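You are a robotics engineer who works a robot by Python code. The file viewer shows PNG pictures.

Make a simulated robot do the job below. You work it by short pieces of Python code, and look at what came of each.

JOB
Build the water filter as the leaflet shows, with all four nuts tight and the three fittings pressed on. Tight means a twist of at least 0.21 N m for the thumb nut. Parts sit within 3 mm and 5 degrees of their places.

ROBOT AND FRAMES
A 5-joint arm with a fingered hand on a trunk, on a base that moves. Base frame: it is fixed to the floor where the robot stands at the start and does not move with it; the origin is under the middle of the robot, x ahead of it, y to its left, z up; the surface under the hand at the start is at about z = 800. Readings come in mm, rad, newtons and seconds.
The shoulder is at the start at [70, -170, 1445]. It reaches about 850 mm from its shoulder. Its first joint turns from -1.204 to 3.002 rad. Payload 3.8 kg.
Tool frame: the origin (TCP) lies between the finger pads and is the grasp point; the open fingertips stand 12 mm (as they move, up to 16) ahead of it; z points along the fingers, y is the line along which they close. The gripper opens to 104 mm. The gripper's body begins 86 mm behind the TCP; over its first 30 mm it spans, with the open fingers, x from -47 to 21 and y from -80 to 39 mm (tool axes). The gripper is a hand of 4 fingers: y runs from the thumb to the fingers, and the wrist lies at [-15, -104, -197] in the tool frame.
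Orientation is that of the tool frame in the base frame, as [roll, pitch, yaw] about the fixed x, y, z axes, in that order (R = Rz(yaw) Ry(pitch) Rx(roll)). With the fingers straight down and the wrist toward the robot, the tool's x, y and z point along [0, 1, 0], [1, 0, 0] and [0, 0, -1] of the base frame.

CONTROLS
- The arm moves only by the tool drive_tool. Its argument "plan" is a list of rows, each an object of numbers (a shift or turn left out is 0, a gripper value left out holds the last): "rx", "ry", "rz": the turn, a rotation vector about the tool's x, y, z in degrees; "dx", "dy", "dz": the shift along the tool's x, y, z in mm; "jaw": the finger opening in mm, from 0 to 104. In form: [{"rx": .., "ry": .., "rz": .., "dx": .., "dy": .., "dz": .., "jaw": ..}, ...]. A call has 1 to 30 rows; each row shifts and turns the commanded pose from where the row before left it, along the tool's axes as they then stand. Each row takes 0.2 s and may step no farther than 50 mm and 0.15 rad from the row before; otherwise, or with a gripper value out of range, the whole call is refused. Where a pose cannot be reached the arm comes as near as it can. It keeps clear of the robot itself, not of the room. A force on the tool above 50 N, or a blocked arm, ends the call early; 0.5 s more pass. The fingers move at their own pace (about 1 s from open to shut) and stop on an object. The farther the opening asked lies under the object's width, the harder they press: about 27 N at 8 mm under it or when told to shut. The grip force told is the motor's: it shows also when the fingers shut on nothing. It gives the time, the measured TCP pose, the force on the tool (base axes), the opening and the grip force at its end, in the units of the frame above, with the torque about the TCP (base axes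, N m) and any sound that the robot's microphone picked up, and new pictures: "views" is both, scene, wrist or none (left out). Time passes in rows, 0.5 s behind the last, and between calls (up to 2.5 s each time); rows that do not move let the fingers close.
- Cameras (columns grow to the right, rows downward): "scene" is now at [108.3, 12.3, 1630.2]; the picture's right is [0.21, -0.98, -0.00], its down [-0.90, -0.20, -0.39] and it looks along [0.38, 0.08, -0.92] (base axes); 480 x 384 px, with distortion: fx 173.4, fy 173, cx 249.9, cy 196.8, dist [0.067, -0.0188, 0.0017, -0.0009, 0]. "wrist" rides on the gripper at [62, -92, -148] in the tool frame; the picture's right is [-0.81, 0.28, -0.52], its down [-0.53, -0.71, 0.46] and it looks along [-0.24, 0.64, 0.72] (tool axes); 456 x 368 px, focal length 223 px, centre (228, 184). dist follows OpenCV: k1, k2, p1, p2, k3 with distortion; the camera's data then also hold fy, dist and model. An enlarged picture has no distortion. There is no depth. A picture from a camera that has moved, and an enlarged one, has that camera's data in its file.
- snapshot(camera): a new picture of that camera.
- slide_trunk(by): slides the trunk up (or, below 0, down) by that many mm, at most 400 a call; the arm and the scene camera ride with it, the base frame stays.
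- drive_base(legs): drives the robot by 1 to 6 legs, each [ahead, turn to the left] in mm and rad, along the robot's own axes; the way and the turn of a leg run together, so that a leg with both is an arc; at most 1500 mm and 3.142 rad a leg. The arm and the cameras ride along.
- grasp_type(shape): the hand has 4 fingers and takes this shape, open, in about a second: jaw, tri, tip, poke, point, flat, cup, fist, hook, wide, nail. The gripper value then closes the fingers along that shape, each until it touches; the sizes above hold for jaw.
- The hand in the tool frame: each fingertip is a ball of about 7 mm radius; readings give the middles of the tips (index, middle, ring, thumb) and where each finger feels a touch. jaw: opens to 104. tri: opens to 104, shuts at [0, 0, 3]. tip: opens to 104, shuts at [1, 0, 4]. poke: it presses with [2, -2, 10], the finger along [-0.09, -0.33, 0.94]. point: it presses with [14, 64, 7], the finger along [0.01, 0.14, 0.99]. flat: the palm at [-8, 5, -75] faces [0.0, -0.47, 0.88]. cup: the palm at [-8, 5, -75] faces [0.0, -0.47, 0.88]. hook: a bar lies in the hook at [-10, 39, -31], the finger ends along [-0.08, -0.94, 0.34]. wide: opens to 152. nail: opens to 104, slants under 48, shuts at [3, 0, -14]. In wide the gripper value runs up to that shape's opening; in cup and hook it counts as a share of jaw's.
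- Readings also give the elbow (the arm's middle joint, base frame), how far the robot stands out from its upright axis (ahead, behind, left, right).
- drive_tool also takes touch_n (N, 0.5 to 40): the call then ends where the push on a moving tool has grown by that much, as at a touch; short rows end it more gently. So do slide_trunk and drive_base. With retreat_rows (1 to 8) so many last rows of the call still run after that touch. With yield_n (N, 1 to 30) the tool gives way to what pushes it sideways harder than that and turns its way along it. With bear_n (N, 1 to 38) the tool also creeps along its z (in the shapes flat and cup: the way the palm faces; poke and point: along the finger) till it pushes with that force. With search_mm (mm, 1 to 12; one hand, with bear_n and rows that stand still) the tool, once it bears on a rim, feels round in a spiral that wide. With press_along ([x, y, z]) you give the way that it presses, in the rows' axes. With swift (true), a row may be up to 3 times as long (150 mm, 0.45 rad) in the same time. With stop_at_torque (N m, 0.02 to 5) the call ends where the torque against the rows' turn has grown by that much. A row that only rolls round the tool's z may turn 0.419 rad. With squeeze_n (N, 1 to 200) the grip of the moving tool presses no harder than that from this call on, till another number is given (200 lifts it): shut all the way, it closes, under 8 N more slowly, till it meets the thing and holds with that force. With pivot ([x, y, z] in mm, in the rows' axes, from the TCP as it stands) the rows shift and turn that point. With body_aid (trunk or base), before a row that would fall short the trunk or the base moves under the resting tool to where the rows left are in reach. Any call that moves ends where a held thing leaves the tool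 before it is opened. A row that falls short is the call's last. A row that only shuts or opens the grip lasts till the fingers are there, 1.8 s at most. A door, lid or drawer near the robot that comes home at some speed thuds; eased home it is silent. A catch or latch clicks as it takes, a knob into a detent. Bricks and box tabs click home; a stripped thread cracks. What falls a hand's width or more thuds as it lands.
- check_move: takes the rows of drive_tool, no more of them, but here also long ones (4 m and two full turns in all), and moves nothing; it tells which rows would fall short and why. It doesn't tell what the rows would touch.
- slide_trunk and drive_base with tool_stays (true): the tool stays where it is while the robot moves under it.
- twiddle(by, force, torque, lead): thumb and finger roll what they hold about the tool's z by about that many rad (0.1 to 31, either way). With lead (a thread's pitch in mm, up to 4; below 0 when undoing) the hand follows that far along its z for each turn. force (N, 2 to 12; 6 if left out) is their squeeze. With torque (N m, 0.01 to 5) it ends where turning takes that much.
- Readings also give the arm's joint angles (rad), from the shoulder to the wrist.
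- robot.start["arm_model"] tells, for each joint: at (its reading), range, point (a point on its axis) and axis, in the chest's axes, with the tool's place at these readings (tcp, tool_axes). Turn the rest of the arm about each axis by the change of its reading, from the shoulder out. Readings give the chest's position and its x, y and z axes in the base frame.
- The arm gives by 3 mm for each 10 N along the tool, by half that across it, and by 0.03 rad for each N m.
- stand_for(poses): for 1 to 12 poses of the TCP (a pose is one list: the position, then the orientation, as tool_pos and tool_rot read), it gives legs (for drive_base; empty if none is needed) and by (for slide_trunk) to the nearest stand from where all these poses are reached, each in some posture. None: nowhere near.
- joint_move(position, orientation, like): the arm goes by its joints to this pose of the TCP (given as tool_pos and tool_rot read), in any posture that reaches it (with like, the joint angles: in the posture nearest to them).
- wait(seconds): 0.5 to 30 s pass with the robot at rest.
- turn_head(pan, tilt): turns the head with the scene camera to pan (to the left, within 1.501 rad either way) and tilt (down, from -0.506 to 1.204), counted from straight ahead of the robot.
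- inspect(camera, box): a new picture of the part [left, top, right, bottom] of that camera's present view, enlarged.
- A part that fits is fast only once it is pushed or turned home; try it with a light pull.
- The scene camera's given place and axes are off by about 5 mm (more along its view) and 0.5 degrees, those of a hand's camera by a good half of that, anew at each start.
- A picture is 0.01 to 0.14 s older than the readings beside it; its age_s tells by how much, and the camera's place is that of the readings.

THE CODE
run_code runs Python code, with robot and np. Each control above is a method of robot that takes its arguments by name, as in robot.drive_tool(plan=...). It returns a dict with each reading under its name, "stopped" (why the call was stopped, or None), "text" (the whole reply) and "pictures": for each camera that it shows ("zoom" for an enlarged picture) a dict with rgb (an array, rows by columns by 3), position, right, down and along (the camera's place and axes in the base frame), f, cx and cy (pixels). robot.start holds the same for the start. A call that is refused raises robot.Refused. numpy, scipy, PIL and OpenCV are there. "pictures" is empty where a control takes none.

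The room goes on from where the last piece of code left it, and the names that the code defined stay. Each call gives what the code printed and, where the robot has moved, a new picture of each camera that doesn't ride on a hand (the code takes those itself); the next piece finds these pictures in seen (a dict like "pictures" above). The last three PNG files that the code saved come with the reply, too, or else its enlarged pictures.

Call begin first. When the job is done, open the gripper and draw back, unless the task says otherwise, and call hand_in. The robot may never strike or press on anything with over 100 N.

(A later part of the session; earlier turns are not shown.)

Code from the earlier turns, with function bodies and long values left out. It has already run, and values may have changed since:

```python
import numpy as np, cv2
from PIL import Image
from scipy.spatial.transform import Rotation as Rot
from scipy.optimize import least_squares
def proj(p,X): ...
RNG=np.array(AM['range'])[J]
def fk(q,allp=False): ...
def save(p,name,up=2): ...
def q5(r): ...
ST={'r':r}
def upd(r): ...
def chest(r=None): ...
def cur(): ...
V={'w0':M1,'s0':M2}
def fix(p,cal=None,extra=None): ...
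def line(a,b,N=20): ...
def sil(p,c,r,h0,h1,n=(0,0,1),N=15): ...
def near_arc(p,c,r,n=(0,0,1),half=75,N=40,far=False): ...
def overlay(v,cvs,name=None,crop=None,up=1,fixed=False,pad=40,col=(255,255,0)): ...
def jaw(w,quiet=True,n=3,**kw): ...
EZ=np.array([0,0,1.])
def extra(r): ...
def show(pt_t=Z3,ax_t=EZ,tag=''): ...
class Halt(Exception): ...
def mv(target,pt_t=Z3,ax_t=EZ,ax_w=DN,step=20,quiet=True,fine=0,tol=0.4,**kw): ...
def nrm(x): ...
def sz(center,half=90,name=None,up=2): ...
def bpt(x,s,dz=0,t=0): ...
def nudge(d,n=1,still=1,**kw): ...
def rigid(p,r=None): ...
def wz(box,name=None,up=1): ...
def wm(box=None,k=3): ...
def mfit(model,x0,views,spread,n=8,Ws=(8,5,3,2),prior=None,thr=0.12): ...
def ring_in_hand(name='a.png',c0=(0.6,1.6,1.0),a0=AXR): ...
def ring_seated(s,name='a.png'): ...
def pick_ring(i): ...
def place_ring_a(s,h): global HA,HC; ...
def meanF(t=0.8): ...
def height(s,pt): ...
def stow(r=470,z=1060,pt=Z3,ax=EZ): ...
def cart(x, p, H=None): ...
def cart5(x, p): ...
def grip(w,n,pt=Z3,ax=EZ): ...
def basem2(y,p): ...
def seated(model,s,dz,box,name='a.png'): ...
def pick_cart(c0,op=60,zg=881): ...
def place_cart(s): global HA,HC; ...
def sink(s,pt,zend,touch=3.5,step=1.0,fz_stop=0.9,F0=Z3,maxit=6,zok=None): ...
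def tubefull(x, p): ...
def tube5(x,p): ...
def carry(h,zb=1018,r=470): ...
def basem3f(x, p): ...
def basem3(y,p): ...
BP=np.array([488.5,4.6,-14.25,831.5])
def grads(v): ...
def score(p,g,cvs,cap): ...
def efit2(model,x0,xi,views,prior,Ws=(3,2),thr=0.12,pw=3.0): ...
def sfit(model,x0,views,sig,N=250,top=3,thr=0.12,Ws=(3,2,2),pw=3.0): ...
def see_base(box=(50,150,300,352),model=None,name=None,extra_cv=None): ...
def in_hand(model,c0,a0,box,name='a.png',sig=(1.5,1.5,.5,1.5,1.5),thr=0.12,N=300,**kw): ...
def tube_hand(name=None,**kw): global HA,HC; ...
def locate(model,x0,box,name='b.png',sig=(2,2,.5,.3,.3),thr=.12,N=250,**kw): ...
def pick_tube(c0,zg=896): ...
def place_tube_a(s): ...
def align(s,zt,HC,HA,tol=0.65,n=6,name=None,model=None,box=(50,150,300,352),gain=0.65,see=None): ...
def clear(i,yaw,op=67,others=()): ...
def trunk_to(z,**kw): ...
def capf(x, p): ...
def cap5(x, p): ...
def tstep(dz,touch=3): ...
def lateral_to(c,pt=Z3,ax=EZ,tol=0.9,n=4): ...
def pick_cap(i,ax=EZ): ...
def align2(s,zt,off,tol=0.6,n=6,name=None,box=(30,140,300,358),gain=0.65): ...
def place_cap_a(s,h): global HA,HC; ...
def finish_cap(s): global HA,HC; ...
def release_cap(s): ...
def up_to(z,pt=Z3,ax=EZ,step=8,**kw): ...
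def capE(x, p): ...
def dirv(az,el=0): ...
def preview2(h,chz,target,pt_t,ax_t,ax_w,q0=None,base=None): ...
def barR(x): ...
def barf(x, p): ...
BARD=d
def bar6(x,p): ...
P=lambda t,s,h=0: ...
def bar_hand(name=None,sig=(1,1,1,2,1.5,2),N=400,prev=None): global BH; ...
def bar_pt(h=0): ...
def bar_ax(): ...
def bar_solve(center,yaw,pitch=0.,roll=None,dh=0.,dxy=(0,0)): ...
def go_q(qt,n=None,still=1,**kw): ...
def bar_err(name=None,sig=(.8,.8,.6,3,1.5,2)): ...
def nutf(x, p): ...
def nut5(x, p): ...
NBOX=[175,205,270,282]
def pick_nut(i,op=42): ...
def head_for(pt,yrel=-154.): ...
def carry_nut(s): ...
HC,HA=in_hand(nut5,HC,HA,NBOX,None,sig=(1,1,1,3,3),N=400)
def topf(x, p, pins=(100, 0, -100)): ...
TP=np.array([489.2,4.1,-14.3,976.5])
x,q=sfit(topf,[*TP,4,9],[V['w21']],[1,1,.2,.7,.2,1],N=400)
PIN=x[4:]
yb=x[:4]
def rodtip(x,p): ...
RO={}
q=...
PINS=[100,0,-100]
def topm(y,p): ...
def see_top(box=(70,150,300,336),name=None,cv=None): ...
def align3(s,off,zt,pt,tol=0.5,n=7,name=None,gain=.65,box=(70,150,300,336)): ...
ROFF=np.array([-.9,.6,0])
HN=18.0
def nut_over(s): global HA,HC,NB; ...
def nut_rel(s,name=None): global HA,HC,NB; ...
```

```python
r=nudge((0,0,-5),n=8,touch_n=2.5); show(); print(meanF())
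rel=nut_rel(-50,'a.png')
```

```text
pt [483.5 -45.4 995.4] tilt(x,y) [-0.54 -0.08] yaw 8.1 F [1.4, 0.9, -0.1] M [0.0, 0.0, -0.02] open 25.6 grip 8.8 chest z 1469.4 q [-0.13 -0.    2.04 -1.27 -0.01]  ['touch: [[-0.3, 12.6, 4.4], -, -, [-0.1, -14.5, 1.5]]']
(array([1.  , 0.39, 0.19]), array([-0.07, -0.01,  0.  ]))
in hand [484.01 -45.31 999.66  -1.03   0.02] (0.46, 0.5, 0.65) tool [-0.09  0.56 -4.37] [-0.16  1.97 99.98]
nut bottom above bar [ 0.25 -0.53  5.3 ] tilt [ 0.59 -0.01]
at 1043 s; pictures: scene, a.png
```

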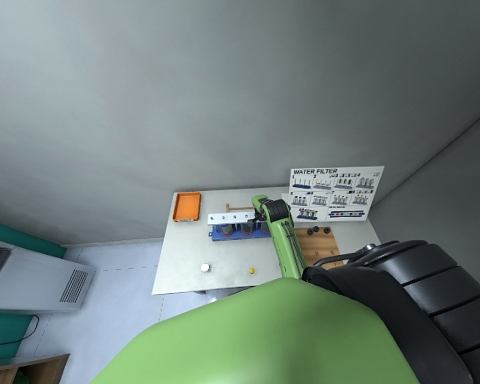

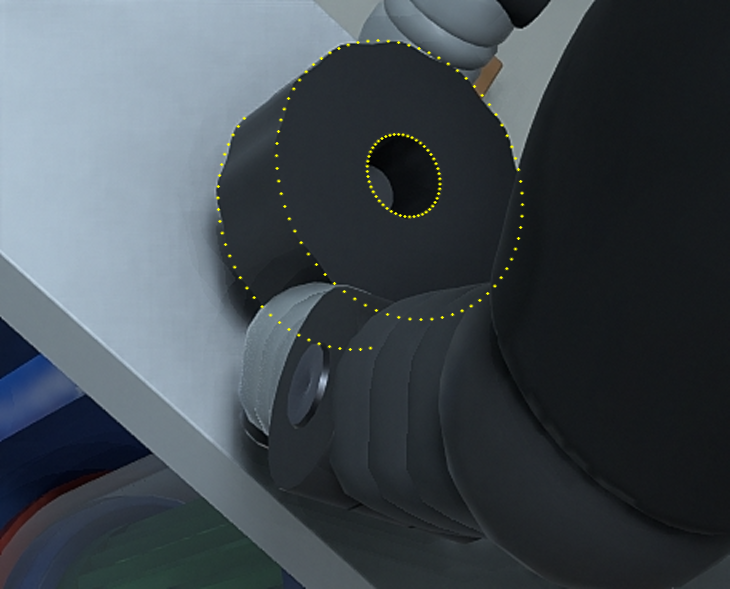

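```python
r=nudge((0,0,-3),n=6,touch_n=2.5); show(); print(meanF())
rel=nut_rel(-50,'a.png')
```

```text
pt [483.1 -45.7 993.3] tilt(x,y) [-0.42 -0.12] yaw 8.3 F [3.4, -0.1, -1.1] M [0.04, -0.04, 0.01] open 24.9 grip 9.5 chest z 1468.8 q [-0.14 -0.    2.04 -1.26 -0.01] STOP stopped in row 6: the force on the tool changed by as much as was asked; the commanded pose now lies on the row's line, as far along as the tool got ['touch: [[-0.5, 14.1, 4.7], -, -, [0.0, -14.2, 2.1]]', "stopped in row 6: the force on the tool changed by as much as was asked; the commanded pose now lies on the row's line, as far along as the tool got"]
(array([ 2.66, -0.4 , -0.68]), array([-0.02, -0.06,  0.  ]))
in hand [484.12 -45.54 997.95  -0.59  -0.02] (0.4, 0.47, 0.66) tool [-0.08  0.98 -4.66] [-0.17  1.55 99.99]
nut bottom above bar [ 0.33 -0.19  3.18] tilt [0.34 0.01]
at 1045 s; pictures: scene, a.png
```

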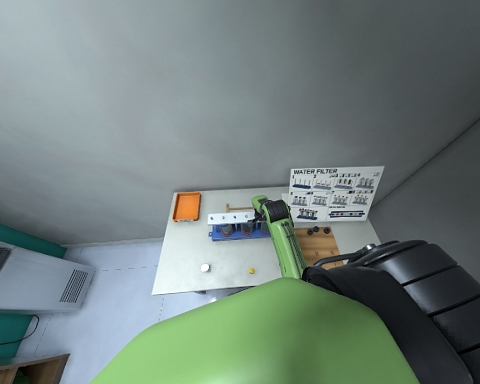

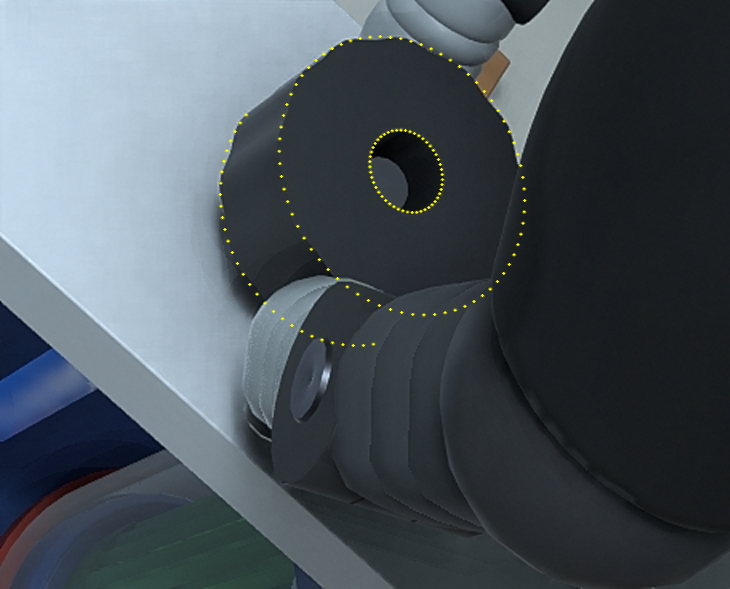

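```python
r=nudge((0.4,0,-1),n=3,touch_n=2.5); show(); print(meanF(1.5))
rel=nut_rel(-50,'a.png')
```

```text
pt [483.3 -45.7 993.1] tilt(x,y) [-0.55 -0.02] yaw 8.1 F [1.1, 0.3, 0.5] M [0.02, -0.01, 0.02] open 24.9 grip 9.3 chest z 1468.5 q [-0.13 -0.    2.03 -1.26 -0.01]  ['touch: [[-0.8, 13.9, 3.7], -, -, [-0.1, -14.2, 1.9]]']
(array([1.58, 0.27, 0.11]), array([-0.01,  0.02,  0.  ]))
in hand [482.35 -45.33 996.84  -2.06  -1.03] (0.45, 0.5, 0.67) tool [-0.24  0.78 -3.95] [ 0.63  3.35 99.94]
nut bottom above bar [ 0.99 -0.23  2.59] tilt [1.18 0.59]
at 1048 s; pictures: scene, a.png
```

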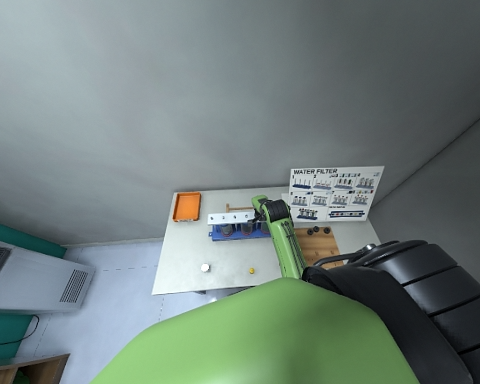

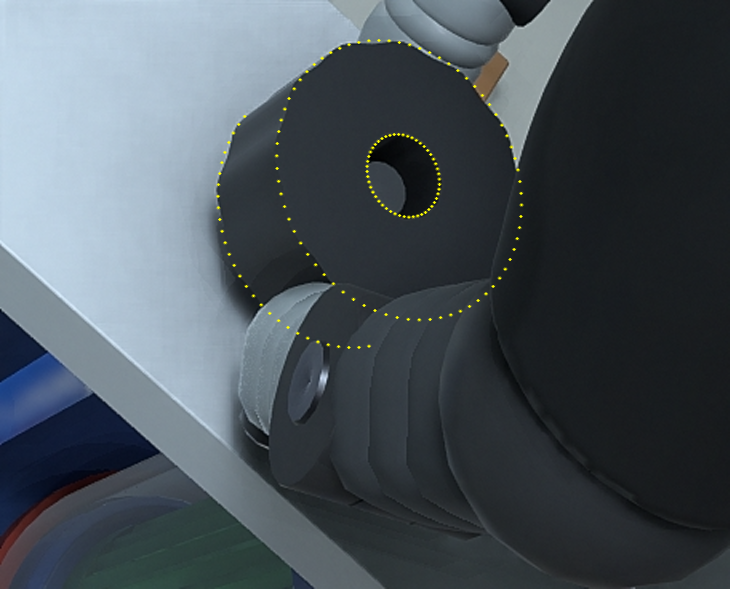

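```python
r=nudge((0,0,-2),n=5,touch_n=2.5); show(); print(meanF(1.5))
rel=nut_rel(-50,'a.png')
```

```text
pt [481.8 -45.2 992.7] tilt(x,y) [-0.67 -0.04] yaw 8.1 F [-0.2, 0.4, 1.0] M [0.02, 0.0, 0.02] open 25.0 grip 9.3 chest z 1468.5 q [-0.13 -0.    2.03 -1.26 -0.01] STOP stopped in row 3: the force on the tool changed by as much as was asked; the commanded pose now lies on the row's line, as far along as the tool got ['touch: [[0.1, 12.9, 4.1], -, -, [0.1, -15.6, 2.8]]', "stopped in row 3: the force on the tool changed by as much as was asked; the commanded pose now lies on the row's line, as far along as the tool got"]
(array([1.97, 0.18, 0.87]), array([ 0.01, -0.03,  0.01]))
in hand [482.26 -45.23 997.09  -1.36  -0.07] (0.39, 0.45, 0.65) tool [-0.22  0.59 -4.4 ] [-0.22  2.51 99.97]
nut bottom above bar [ 0.75 -0.34  2.83] tilt [0.78 0.04]
at 1050 s; pictures: scene, a.png
```

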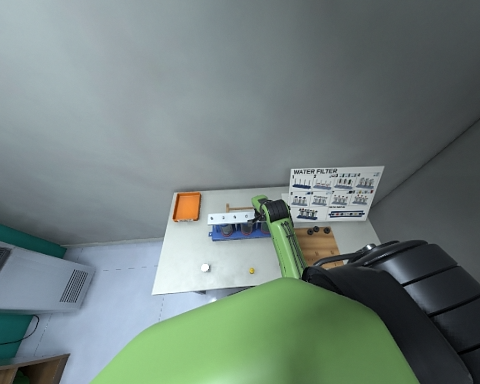

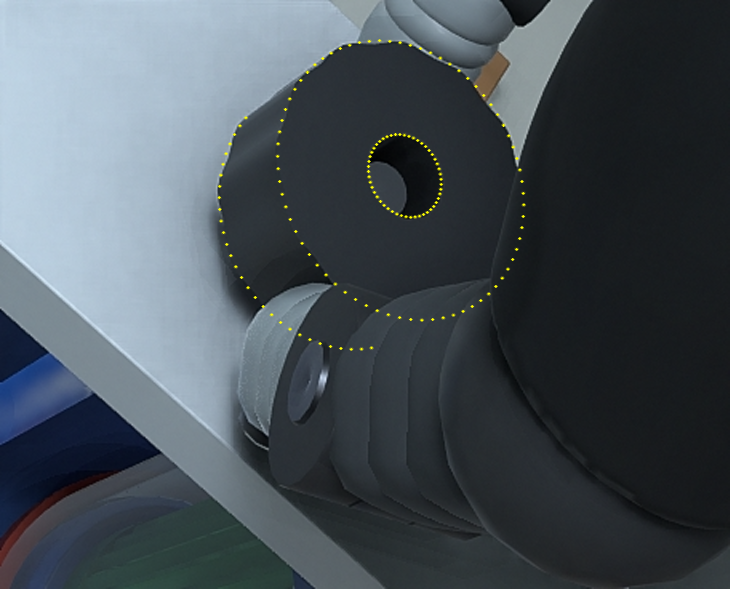

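```python
z0=wz(NBOX,'a.png',1.6)
r=upd(robot.twiddle(by=3.14,force=6,torque=0.12,lead=1.25)); print(r['text'])
rel=nut_rel(-50,'b.png')
```

```text
time: 1061.0
tool_pos: [481.3, -44.6, 992.2]
tool_rot: [-3.13, -0.001, 1.713]
wrist_force: [0.3, -1.0, 0.8]
moment: [0.02, -0.03, -0.02]
opening: 31.1
grasp_force: 0.0
shape: tip
fingertips: [[8.4, 21.2, 3.8], [-8.0, -2.6, -50.6], [-26.1, -5.3, -59.1], [-8.1, -22.4, 3.0]]
joint angles: [-0.134, -0.003, 0.0, 2.028, 0.0, -1.258, -0.005]
elbow: [106.4, -113.3, 1129.6]
trunk travel left (down, up): [-922.0, 18.0]
robot x, y, heading: [29.6, 47.2, 0.139]
stands out: [483.0, 272.0, 309.0, 309.0]
chest position: [30.8, 45.9, 1468.5]
chest axes: [[0.9903, 0.1393, -0.0001], [-0.1393, 0.9903, 0.0001], [0.0001, -0.0001, 1.0]]
head pan, tilt: [-0.3, 0.998]
fingers rolled: 3.159
strokes: 5
in hand [481.99 -44.42 997.12  -0.51  -0.07] (0.48, 0.55, 0.82) tool [ 0.08  0.65 -4.93] [-0.1   1.67 99.99]
nut bottom above bar [ 0.16 -0.18  2.65] tilt [0.29 0.04]
at 1061 s; pictures: scene, a.png, b.png
```

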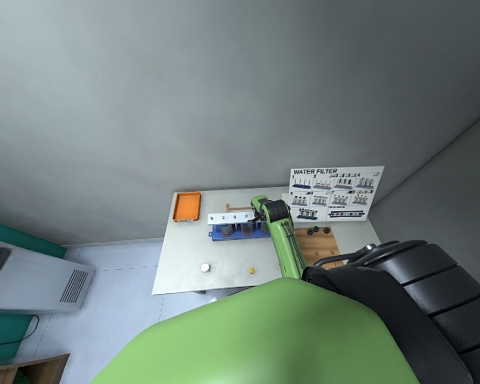

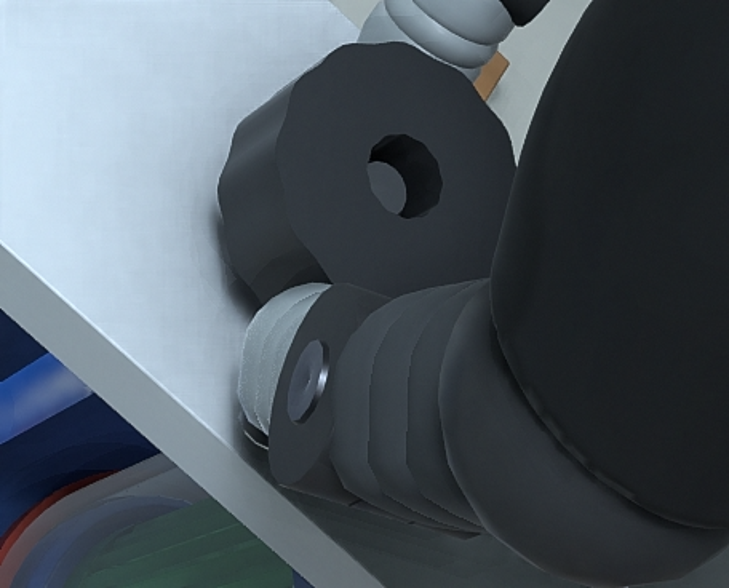

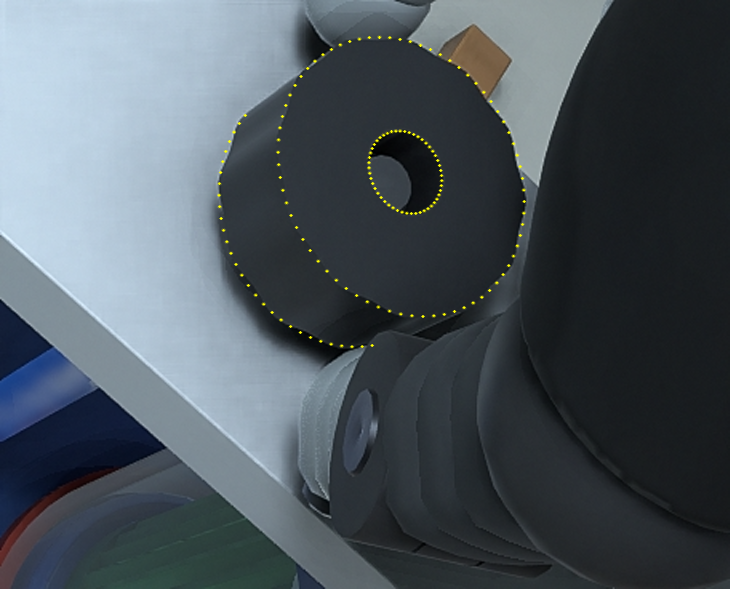

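```python
def nut_dep(name=None):
    """nut top pose + depth of rod tip under the top"""
    z=wz([195,210,255,262]); p,R=cur()
    if name: save(z,name,1.6)
    return z
nut_dep('a.png')
r=upd(robot.twiddle(by=6.28,force=6,torque=0.12,lead=1.25)); show()
nut_dep('c.png')
rel=nut_rel(-50,'b.png')
```

```text
pt [481.8 -45.  991.4] tilt(x,y) [-0.67 -0.04] yaw 8.1 F [0.3, -0.5, -0.2] M [-0.02, 0.01, -0.01] open 27.1 grip 0.0 chest z 1468.5 q [-0.13 -0.    2.02 -1.25 -0.01]  ['mean force: [-1.32, -0.64, 0.1]', 'fingers rolled: 6.301', 'strokes: 10']
in hand [482.73 -44.85 995.68  -0.68  -0.64] (0.47, 0.55, 0.82) tool [ 0.02  0.89 -4.29] [ 0.44  1.93 99.98]
nut bottom above bar [ 0.28 -0.04  0.78] tilt [0.39 0.37]
at 1084 s; pictures: scene, a.png, c.png, b.png
```

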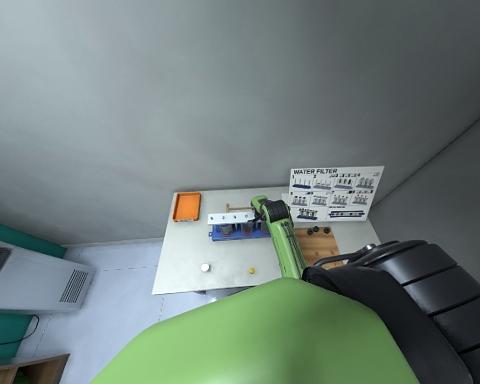

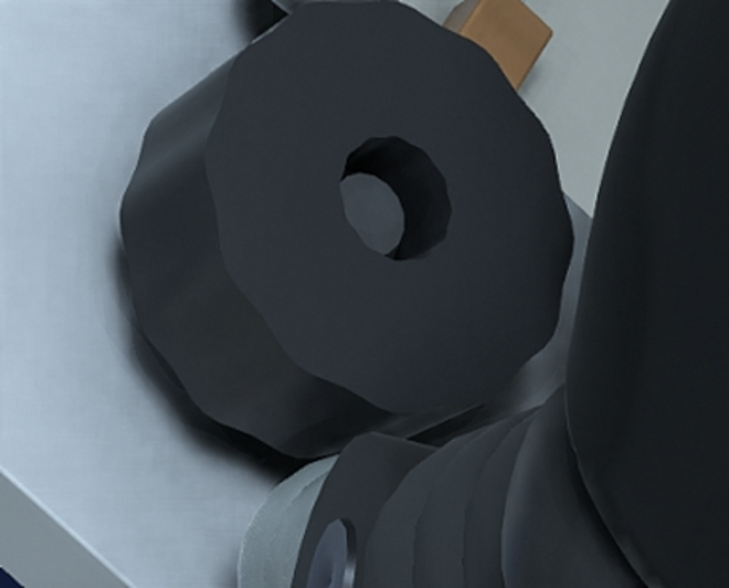

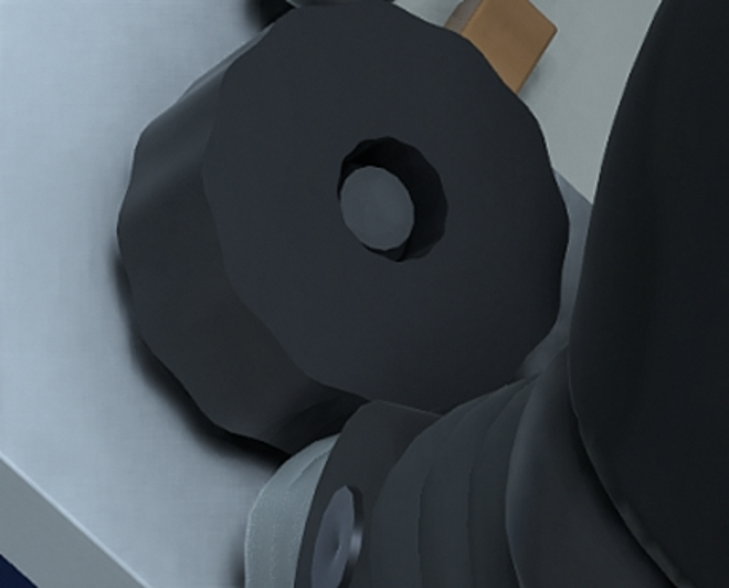

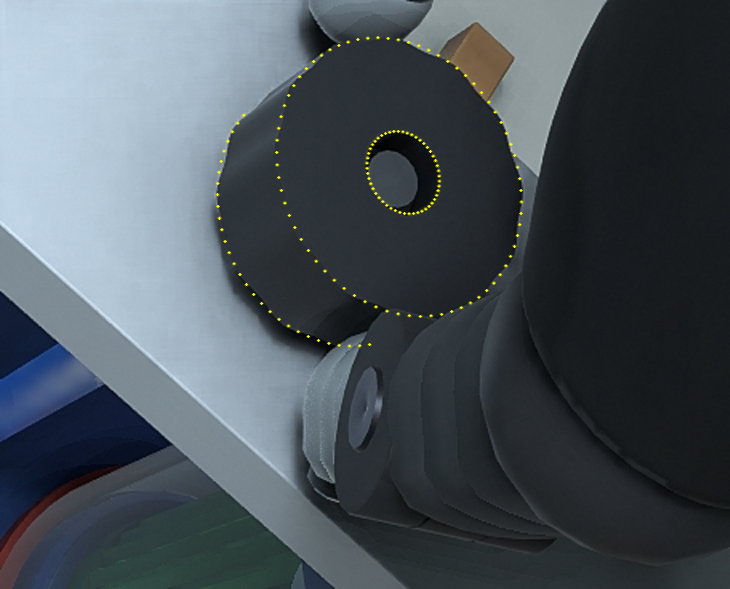

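```python
r=upd(robot.twiddle(by=9.4,force=8,torque=0.12,lead=1.25)); show()
nut_dep('c.png')
rel=nut_rel(-50,'b.png')
```

```text
pt [483.5 -46.3 989.4] tilt(x,y) [-0.49 -0.07] yaw 8.2 F [-0.6, 0.2, 0.1] M [-0.01, 0.0, 0.03] open 22.8 grip 9.5 chest z 1468.5 q [-0.13 -0.    2.02 -1.25 -0.01] STOP the wrist has no room to roll ['mean force: [-1.29, -0.05, -0.07]', 'touch: [[0.2, 14.7, 3.5], -, -, [-0.7, -13.9, 3.8]]', 'fingers rolled: 4.52', 'strokes: 7', 'stopped: the wrist has no room to roll']
in hand [484.6  -46.9  993.77  -1.07   1.63] (0.4, 0.46, 0.64) tool [-0.75  0.97 -4.38] [-1.76  1.69 99.97]
nut bottom above bar [ 0.69 -0.67 -0.69] tilt [ 0.61 -0.93]
at 1107 s; pictures: scene, c.png, b.png
```

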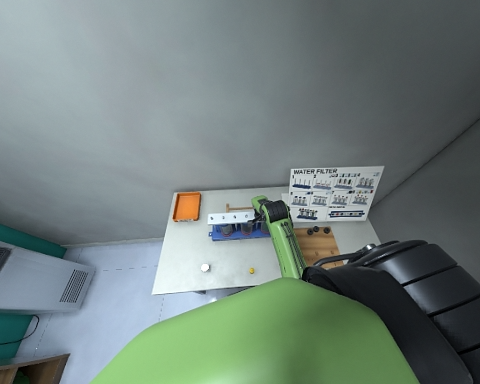

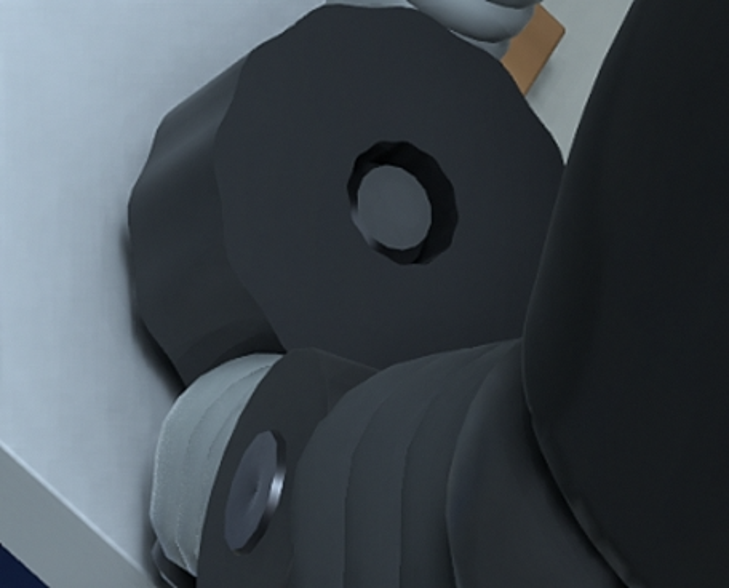

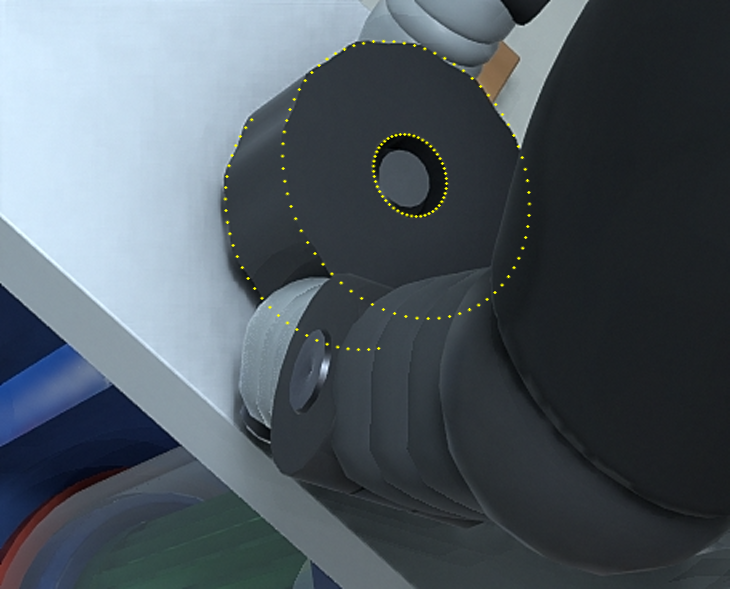

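```python
def ik_yaw(P,psi,q0,pt):
    """chest frame: point pt at P, tool y horizontal with azimuth psi"""
    yv=np.array([np.cos(psi),np.sin(psi),0])
    def res(q):
        pp,Rq=fk(q); return np.r_[(pp+Rq@pt-P)/300,Rq[:,1]-yv]
    s=least_squares(res,np.clip(q0,RNG[:,0]+1e-3,RNG[:,1]-1e-3),bounds=(RNG[:,0],RNG[:,1]),xtol=1e-12,ftol=1e-12,gtol=1e-12)
    return s.x,np.linalg.norm(s.fun)*300
q=q5(ST['r']); pm,Rm=fk(q); pt=np.array([0,0.3,3.5]); P=pm+Rm@pt; psi0=np.arctan2(Rm[1,1],Rm[0,1]); print(np.degrees(psi0),Rm[:,1])
for d in [-30,-20,-10,-5,0,5,10,20,30]:
    qq,e=ik_yaw(P,psi0+np.radians(d),q,pt); p_,R_,ps=fk(qq,True)
    print(d,e.round(2),qq.round(3),'tool z',R_[:,2].round(3),'roll',np.degrees(np.arcsin(R_[1,2])).round(1),'elbow',ps[2].round(0),'wrist',ps[3].round(0))
print(RNG)
```

```text
0.30295107018637657 [ 1.    0.01 -0.01]
-30 0.0 [-0.25  0.05  2.04 -1.05  0.69] tool z [ 0.19  0.34 -0.92] roll 19.8 elbow [  16. -186. -336.] wrist [ 299. -181. -303.]
-20 0.0 [-0.19  0.03  2.03 -1.16  0.44] tool z [ 0.08  0.23 -0.97] roll 13.1 elbow [  35. -181. -339.] wrist [ 316. -177. -291.]
-10 0.0 [-0.16  0.02  2.03 -1.22  0.22] tool z [ 0.02  0.11 -0.99] roll 6.5 elbow [  46. -175. -340.] wrist [ 326. -173. -285.]
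-5 0.0 [-0.15  0.01  2.02 -1.23  0.1 ] tool z [ 0.01  0.06 -1.  ] roll 3.2 elbow [  50. -171. -340.] wrist [ 329. -171. -283.]
0 0.0 [-0.14 -0.    2.02 -1.24 -0.01] tool z [ 0. -0. -1.] roll -0.1 elbow [  52. -168. -340.] wrist [ 331. -169. -282.]
5 0.0 [-0.14 -0.01  2.02 -1.24 -0.12] tool z [ 0.01 -0.06 -1.  ] roll -3.3 elbow [  53. -165. -340.] wrist [ 332. -166. -281.]
10 0.0 [-0.14 -0.02  2.02 -1.23 -0.23] tool z [ 0.02 -0.12 -0.99] roll -6.6 elbow [  52. -161. -340.] wrist [ 331. -164. -281.]
20 0.0 [-0.16 -0.04  2.03 -1.19 -0.46] tool z [ 0.08 -0.22 -0.97] roll -12.9 elbow [  46. -154. -340.] wrist [ 326. -158. -284.]
30 0.0 [-0.2  -0.07  2.04 -1.1  -0.7 ] tool z [ 0.19 -0.33 -0.93] roll -19.1 elbow [  33. -145. -338.] wrist [ 314. -152. -291.]
[[-1.15  2.97]
 [-0.4   2.57]
 [ 0.03  2.51]
 [-2.01  2.01]
 [-3.    3.  ]]
at 1107 s; pictures: none, as the robot has not moved
```

```python
def meanM(n=8,t=0.5):
    Ms=[];Fs=[]
    for i in range(n):
        r=upd(robot.wait(seconds=t)); Ms.append(r['moment']); Fs.append(r.get('mean force',r['wrist_force']))
    return np.mean(Fs,0).round(2),np.mean(Ms,0).round(3),np.std(Ms,0).round(3)
np.set_printoptions(precision=3)
print(meanM())
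grip(0,20); print(ST['r']['fingertips']); print(meanM())
nut_dep('c.png')
```

```text
(array([-1.42, -0.17,  0.03]), array([-0.002, -0.009, -0.003]), array([0.012, 0.019, 0.03 ]))
grip pt [483.4 -46.4 989.3] tilt(x,y) [-0.61 -0.03] yaw 8.2 F [-2.5, 0.7, -0.6] M [-0.04, 0.01, -0.02] open 21.7 grip 19.8 chest z 1468.5 q [-0.136 -0.003  2.019 -1.248 -0.005]  ['mean force: [-1.79, -0.43, -0.05]', 'touch: [[0.5, 14.3, 3.9], -, -, [0.1, -14.2, 3.7]]']
[[0.2, 16.9, 3.5], [-8.3, -2.1, -58.1], [-25.6, -4.4, -65.9], [0.6, -18.4, 3.2]]
(array([-1.92, -0.35, -0.  ]), array([ 0.001, -0.006, -0.021]), array([0.014, 0.022, 0.012]))
at 1116 s; pictures: scene, c.png
```

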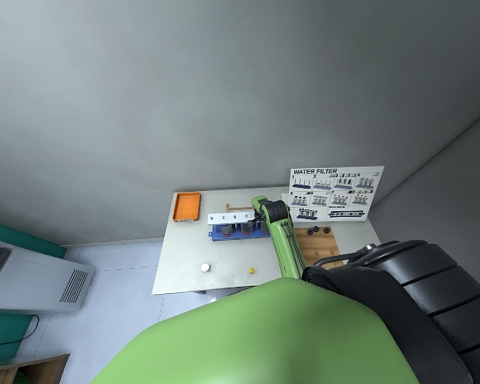

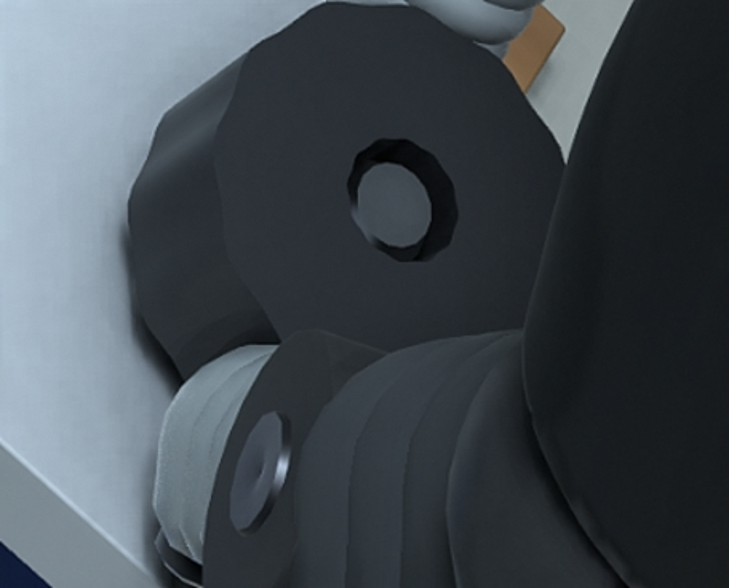

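```python
PP=np.array([0.2,0.3,3.7])
def yaw_rows(dpsi,n,pt=PP,d=(0,0,0)):
    c,Rc=chest(); q=q5(ST['r']); pm,Rm=fk(q); P=pm+Rm@pt; psi0=np.arctan2(Rm[1,1],Rm[0,1]); rows=[]; pp,RR=pm,Rm; el=Rm[2,1]
    for i in range(1,n+1):
        psi=psi0+np.radians(dpsi)*i/n; yv=np.array([np.cos(psi)*np.sqrt(1-el**2),np.sin(psi)*np.sqrt(1-el**2),el]); Pi=P+Rc.T@np.array(d,float)*i/n
        def res(q):
            a,Rq=fk(q); return np.r_[(a+Rq@pt-Pi)/300,Rq[:,1]-yv]
        s=least_squares(res,q,xtol=1e-12,ftol=1e-12,gtol=1e-12); q=s.x; assert np.linalg.norm(s.fun)*300<.3
        pi,Ri=fk(q); rows.append(dict(zip(['dx','dy','dz','rx','ry','rz'],map(float,np.r_[RR.T@(pi-pp),Rot.from_matrix(RR.T@Ri).as_rotvec(degrees=True)])))); pp,RR=pi,Ri
    return rows
def psi_now():
    p,R=cur(); return np.degrees(np.arctan2(R[1,1],R[0,1]))
def yaw_step(dpsi,n=2,d=(0,0,0),**kw):
    r=upd(robot.drive_tool(plan=yaw_rows(dpsi,n,d=d)+[{}],**kw))
    if 'out of reach' in r['text']: show(tag='!!'); raise Halt()
    return r
for k in range(6):
    r=yaw_step(-2); F,M,sd=meanM(5); p,R=cur()
    print(f"psi {psi_now():.1f} pt {(p+R@PP).round(1)} F {F} M {M} tips {ST['r']['fingertips'][0]} {ST['r']['fingertips'][3]} grip {ST['r']['grasp_force']}",r['stopped'])
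    if M[2]>0.17 or np.linalg.norm(F)>8 or r['stopped']: break
nut_dep('c.png')
```

```text
psi 6.1 pt [483.9 -46.1 985.5] F [-2.96  0.02  0.11] M [0.002 0.018 0.03 ] tips [0.3, 17.1, 3.9] [0.3, -18.7, 3.1] grip 20.1 None
psi 4.5 pt [483.6 -45.6 985.5] F [-0.88 -1.85 -0.05] M [-0.006 -0.012  0.07 ] tips [1.5, 17.4, 4.2] [-1.1, -18.3, 2.9] grip 19.9 None
psi 2.6 pt [483.5 -46.3 985.7] F [-1.82 -3.72  0.06] M [-0.002 -0.028  0.108] tips [2.0, 18.5, 3.6] [0.0, -20.0, 2.2] grip 20.2 None
psi 0.7 pt [483.6 -46.  985.5] F [-2.37 -6.78  0.54] M [-0.04  -0.     0.184] tips [2.0, 18.5, 3.6] [0.0, -20.0, 2.2] grip 19.8 None
at 1129 s; pictures: scene, c.png
```

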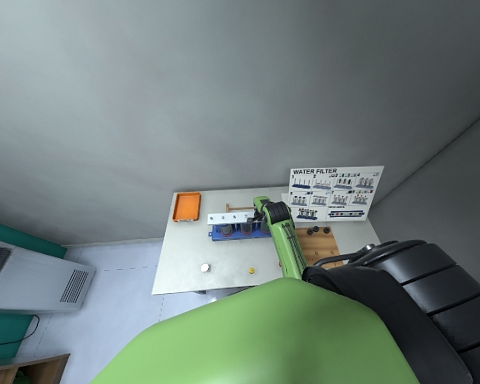

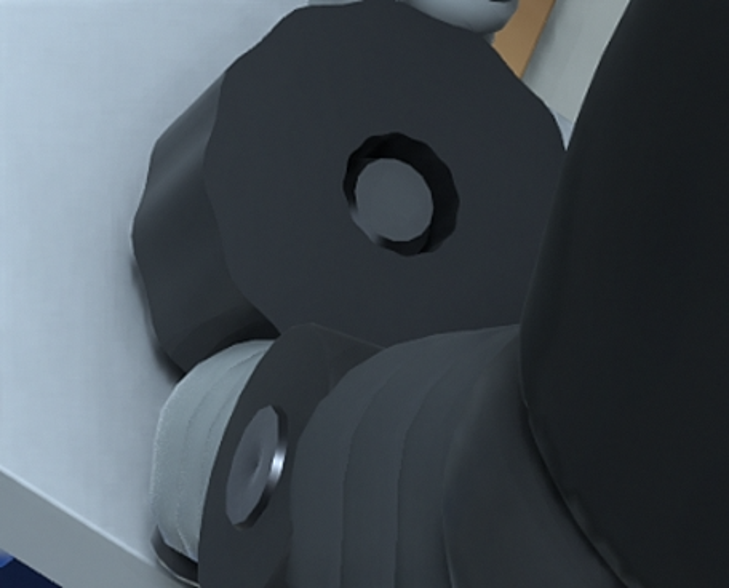

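```python
def lobes(c,ph,z=0,r0=14.35,a=0.35,N=144):
    t=np.linspace(0,2*np.pi,N); r=r0+a*np.cos(12*(t-ph)); return np.c_[c[0]+r*np.cos(t),c[1]+r*np.sin(t),np.full(N,c[2]-z)]
def rect_nut(name=None,c=None,S=16,H=18):
    """rectified top view of the nut's top face (x up, y left)"""
    z=wz([195,210,262,266]); p,R=cur()
    if c is None:
        x,q=sfit(nut5,[*(p+R@np.array([0,0.8,-4.4])),0,0],[z],(1,1,1,.3,.3),N=200); c=x[:3]
    g=np.arange(-H*S,H*S)/S; X,Y=np.meshgrid(-g,-g,indexing='ij'); P=np.c_[c[0]+X.ravel(),c[1]+Y.ravel(),np.full(X.size,c[2])]
    u=proj(z,P).astype(np.float32); im=cv2.remap(z['rgb'],u[:,0].reshape(X.shape),u[:,1].reshape(X.shape),cv2.INTER_CUBIC)
    im=(255*(np.clip(im/140,0,1))**0.8).astype(np.uint8)
    if name: Image.fromarray(im).save(name)
    return im,c
i0,c0=rect_nut(); print(c0)
def relieve(F,g=0.22,mx=1.5):
    d=np.array(F,float)*g; d[np.abs(F)<1.5]=0; n=np.linalg.norm(d)
    return d*min(1,mx/max(n,1e-6))
def report():
    F,M,sd=meanM(6); p,R=cur(); r=ST['r']
    print(f"psi {psi_now():.1f} pt {(p+R@PP).round(1)} F {F} M {M} tips {r['fingertips'][0]} {r['fingertips'][3]} grip {r['grasp_force']}",[l for l in extra(r) if 'sound' in l.lower() or 'heard' in l.lower()] or '')
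    return F,M
F=np.array([-2.37,-6.78,0.54])
for k in range(5):
    r=yaw_step(-1.5,d=relieve(F)); print(extra(r)); F,M=report()
    if M[2]>0.27 or np.linalg.norm(F)>10 or r['stopped']: break
i1,c1=rect_nut(); print(c1); Image.fromarray(np.hstack([i0,i1])).save('a.png')
```

```text
[484.25 -47.06 994.51]
['touch: [[1.2, 14.3, 3.4], -, -, [0.6, -13.7, 3.0]]']
psi -0.9 pt [482.9 -45.1 985.4] F [ 0.05 -6.   -0.05] M [-0.043 -0.048  0.228] tips [2.0, 18.5, 3.6] [1.4, -18.8, 3.0] grip 20.4 
['touch: [[2.1, 14.1, 3.9], -, -, [2.8, -14.1, 3.5]]']
psi -2.4 pt [483.  -46.  985.8] F [ 0.49 -2.36  0.09] M [-0.013 -0.052  0.24 ] tips [2.0, 18.5, 3.6] [3.3, -19.6, 3.1] grip 19.6 
['touch: [[2.1, 13.9, 3.5], -, -, [3.5, -13.2, 2.7]]']
psi -3.8 pt [483.3 -45.8 986.2] F [-1.55 -0.65 -0.24] M [-0.003 -0.045  0.213] tips [2.0, 18.5, 3.6] [2.3, -18.8, 2.8] grip 19.9 
['touch: [[2.2, 14.4, 4.6], -, -, [2.7, -14.5, 3.5]]']
psi -5.5 pt [483.1 -46.1 986.2] F [0.38 1.51 0.  ] M [-0.013 -0.027  0.238] tips [2.0, 18.5, 3.6] [2.3, -18.8, 2.8] grip 20.0 
['touch: [[0.1, 14.4, 3.4], -, -, [1.9, -13.8, 3.5]]']
psi -6.9 pt [483.1 -45.6 986.1] F [ 0.64  2.95 -0.1 ] M [-0.018 -0.047  0.158] tips [0.9, 17.8, 5.0] [1.2, -19.2, 2.6] grip 19.9 
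[484.02  -45.604 994.583]
at 1149 s; pictures: scene, a.png
```

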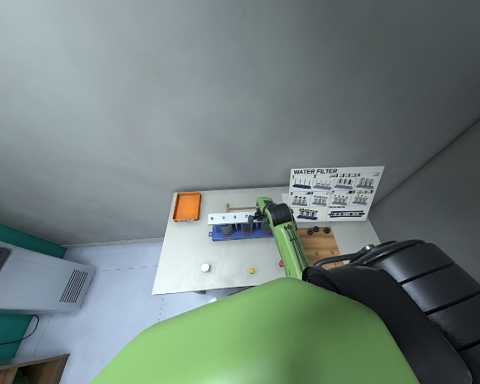

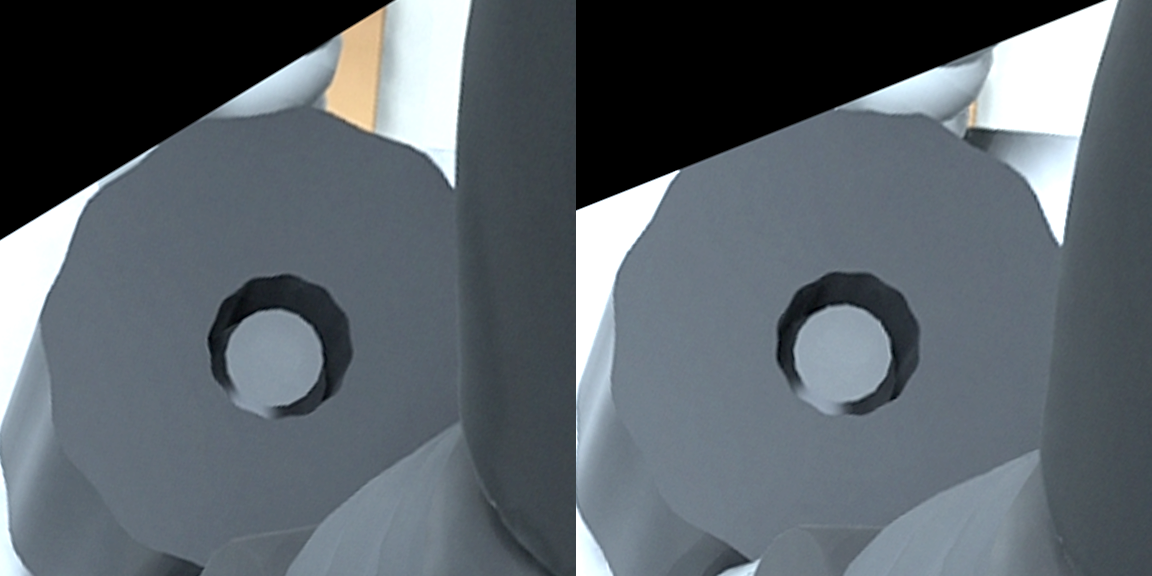

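```python
from scipy import ndimage as ndi
def phase(im,S=16):
    g=ndi.gaussian_filter(im.astype(float).mean(2),1.0); c=im.shape[0]/2; out=[]
    th=np.radians(np.arange(0,360,1.0))  # clockwise from +x seen from above
    for (r0,r1) in [(3.8,5.3),(13.2,15.6)]:
        rr=np.arange(r0,r1,0.02); V=ndi.map_coordinates(g,[c-np.outer(np.cos(th),rr)*S,c+np.outer(np.sin(th),rr)*S],order=1)
        G=np.gradient(V,axis=1)
        if r0>10: G=np.abs(G)
        k=G.argmax(1); w=G.max(1); rad=rr[k]; ok=(w>0.35)&(k>2)&(k<len(rr)-3)
        A=np.c_[np.ones(360),np.cos(th),np.sin(th),np.cos(2*th),np.sin(2*th),np.cos(12*th),np.sin(12*th)]
        if ok.sum()<50: out.append(None); continue
        s=least_squares(lambda x:np.r_[(A@x-rad)[ok],(x[1:3])*.1,x[3:5]*.5],[(r0+r1)/2,0,0,0,0,0,0],loss='cauchy',f_scale=.06).x
        out.append((round(np.degrees(np.arctan2(s[6],s[5]))/12%30,1),round(np.hypot(*s[5:]),3),round(s[0],2),int(ok.sum())))
    return out
def rect_nut(name=None,c=None,S=16,H=18):
    z=wz([190,204,266,270]); p,R=cur()
    if c is None:
        x,q=sfit(nut5,[*(p+R@PP+[0.3,0,8.6]),0,0],[z],(1,1,1,.3,.3),N=200); c=x[:3]
    g=np.arange(-H*S,H*S)/S; X,Y=np.meshgrid(-g,-g,indexing='ij'); P=np.c_[c[0]+X.ravel(),c[1]+Y.ravel(),np.full(X.size,c[2])]
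    u=proj(z,P).astype(np.float32); im=cv2.remap(z['rgb'],u[:,0].reshape(X.shape),u[:,1].reshape(X.shape),cv2.INTER_CUBIC)
    im=(255*(np.clip(im/140,0,1))**0.8).astype(np.uint8)
    if name: Image.fromarray(im).save(name)
    return im,c
print(phase(i0),phase(i1))
jaw(38); show(); i2,c2=rect_nut(); print(c2,phase(i2))
yaw_step(20.5-psi_now(),n=10,touch_n=4); show(PP); i3,c3=rect_nut(); print(c3,phase(i3)); p,R=cur(); print('off',c3-(p+R@PP))
Image.fromarray(np.hstack([i2,i3])).save('a.png'); z=wz([120,150,330,330],'b.png',1.5)
```

```text
[(np.float64(8.0), np.float64(0.352), np.float64(4.34), 77), (np.float64(26.5), np.float64(0.189), np.float64(14.39), 151)] [(np.float64(19.4), np.float64(0.351), np.float64(4.96), 88), (np.float64(26.5), np.float64(0.254), np.float64(14.41), 182)]
 pt [482.5 -48.8 989.5] tilt(x,y) [0.72 9.91] yaw -7.2 F [-0.1, -0.2, 0.0] M [-0.01, -0.01, -0.03] open 38.4 grip 0.0 chest z 1469.2 q [-0.171  0.031  2.032 -1.206  0.34 ]  ['mean force: [-0.06, 0.92, 0.08]']
[483.78  -46.03  994.954] [(np.float64(17.9), np.float64(0.373), np.float64(4.58), 89), (np.float64(20.8), np.float64(0.229), np.float64(14.56), 185)]
 pt [483.8 -46.  987. ] tilt(x,y) [ 2.55 -7.76] yaw 20.4 F [0.4, 0.2, -0.3] M [-0.04, 0.01, 0.0] open 38.4 grip 0.1 chest z 1469.2 q [-0.14  -0.023  2.026 -1.232 -0.274]  
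[483.571 -43.512 994.831] [(np.float64(19.7), np.float64(0.336), np.float64(4.39), 112), (np.float64(6.1), np.float64(0.321), np.float64(14.71), 180)]
off [-0.206  2.5    7.824]
at 1153 s; pictures: scene, a.png, b.png
```

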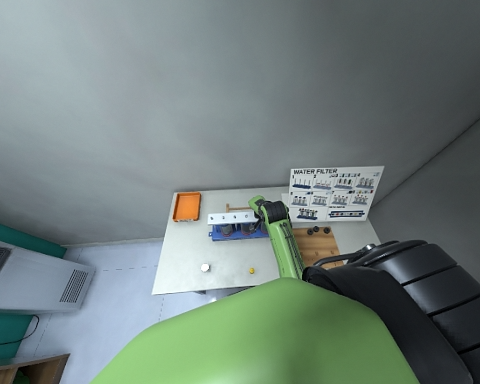

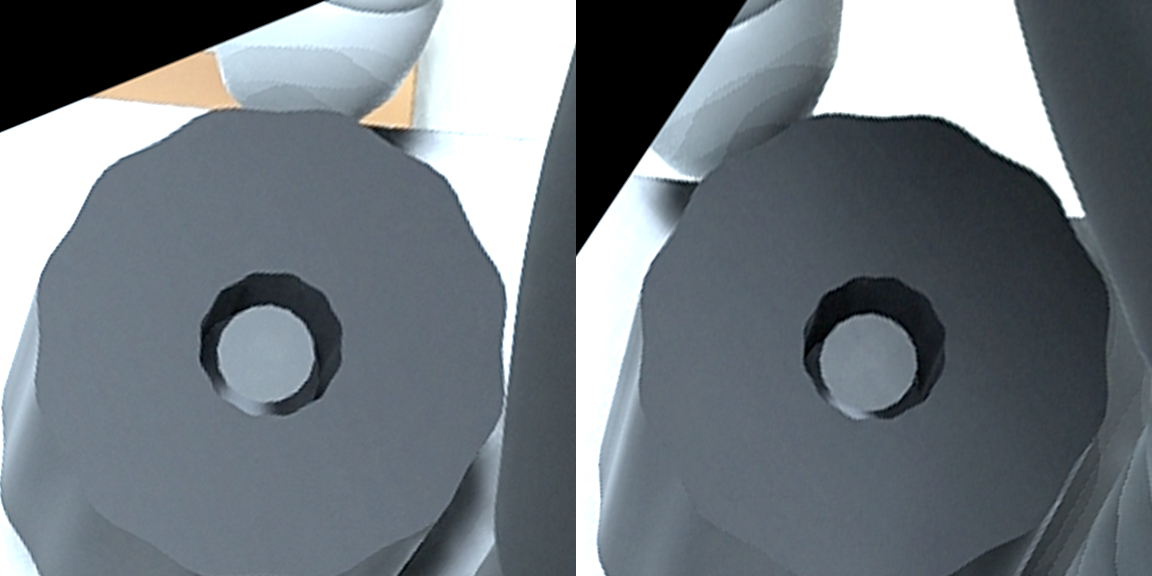

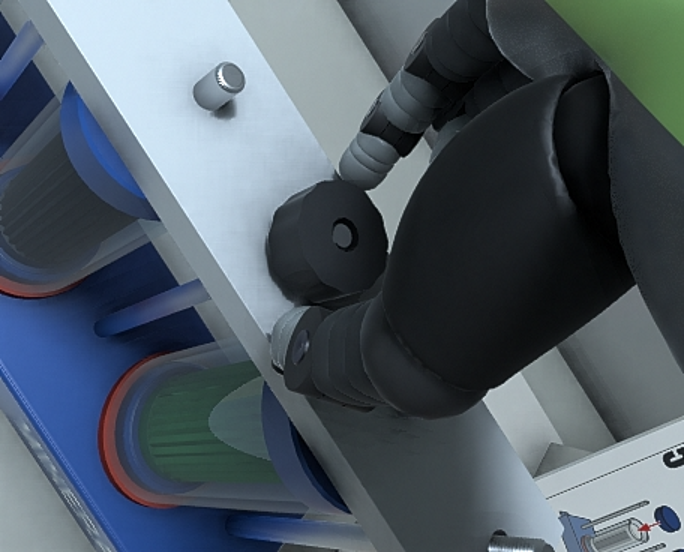

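```python
z=wz([190,204,266,270]); print(z['rgb'].shape,proj(z,c3),z['f'],z['cx'],z['cy']); overlay(z,lambda p:nut5(np.r_[c3,0,0],p),'a.png',up=1.6)
```

```text
(368, 456, 3) [[227.67  105.918]] 1241.8 228.0 -111.5
at 1153 s; pictures: a.png
```

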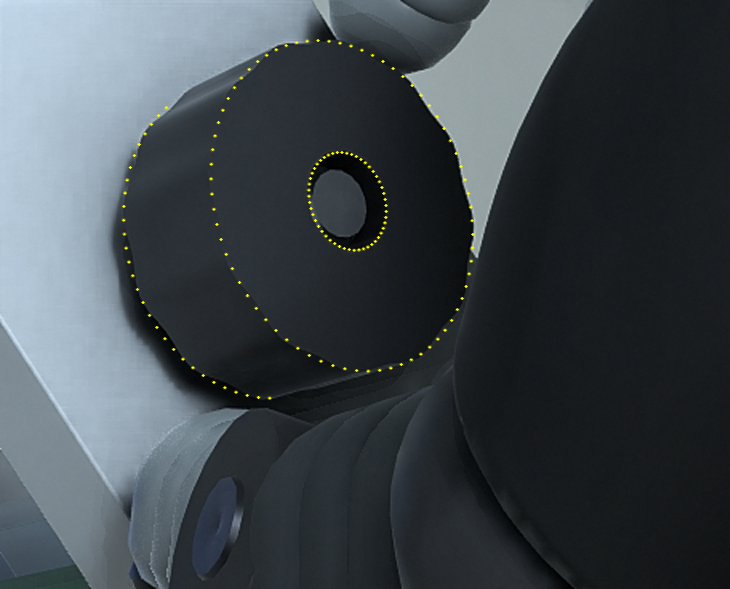

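```python
def rect_nut(name=None,c=None,S=16,H=18):
    z=wz([190,204,266,270]); p,R=cur()
    if c is None:
        x,q=sfit(nut5,[*(p+R@PP+[0.3,0,8.3]),0,0],[z],(1.5,1.5,1,.2,.2),N=250); c=x[:3]
    g=np.arange(-H*S,H*S)/S; X,Y=np.meshgrid(-g,-g,indexing='ij'); P=np.c_[c[0]+X.ravel(),c[1]+Y.ravel(),np.full(X.size,c[2])]
    u=proj(fix(z),P).astype(np.float32); im=cv2.remap(z['rgb'],u[:,0].reshape(X.shape),u[:,1].reshape(X.shape),cv2.INTER_CUBIC)
    im=(255*(np.clip(im/140,0,1))**0.8).astype(np.uint8)
    if name: Image.fromarray(im).save(name)
    return im,c
def ph(im): return [None if o is None else tuple(float(a) for a in o) for o in phase(im)]
def centre_pinch(dz=8.3,n=3):
    for k in range(n):
        im,c=rect_nut(); p,R=cur(); e=c-(p+R@PP)-[0.5,0,dz]; print('  nut',c,'off',e.round(2),ph(im))
        if np.linalg.norm(e[:2])<0.8 and abs(e[2])<1.5: break
        if k<n-1: yaw_step(0,n=2,d=e*.8)
    return im,c
i3,c3=centre_pinch()
grip(0,20); F,M=report(); i4,c4=rect_nut(); print(ph(i4))
Image.fromarray(np.hstack([i3,i4])).save('a.png')
```

```text
nut [483.59  -43.492 994.826] off [-0.69  2.52 -0.48] [(16.3, 0.082, 4.36, 358.0), (16.3, 0.257, 14.45, 337.0)]
  nut [482.4   -44.531 995.159] off [ 0.02  0.67 -0.05] [(16.6, 0.077, 4.35, 357.0), (16.5, 0.258, 14.42, 321.0)]
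grip pt [481.8 -45.  990.3] tilt(x,y) [ 2.72 -7.58] yaw 20.4 F [0.1, -0.7, 0.9] M [0.04, -0.04, 0.03] open 21.7 grip 20.3 chest z 1469.2 q [-0.143 -0.028  2.026 -1.227 -0.279]  ['mean force: [0.23, -0.14, 0.21]', 'touch: [[3.4, 14.0, 3.6], -, -, [1.1, -14.2, 3.2]]']
psi 20.7 pt [483.8 -45.2 987.2] F [ 1.08 -2.91  0.06] M [-0.005 -0.013  0.087] tips [2.7, 17.2, 3.9] [3.3, -18.7, 2.8] grip 20.1 
[(16.8, 0.081, 4.35, 357.0), (16.5, 0.262, 14.45, 298.0)]
at 1159 s; pictures: scene, a.png
```

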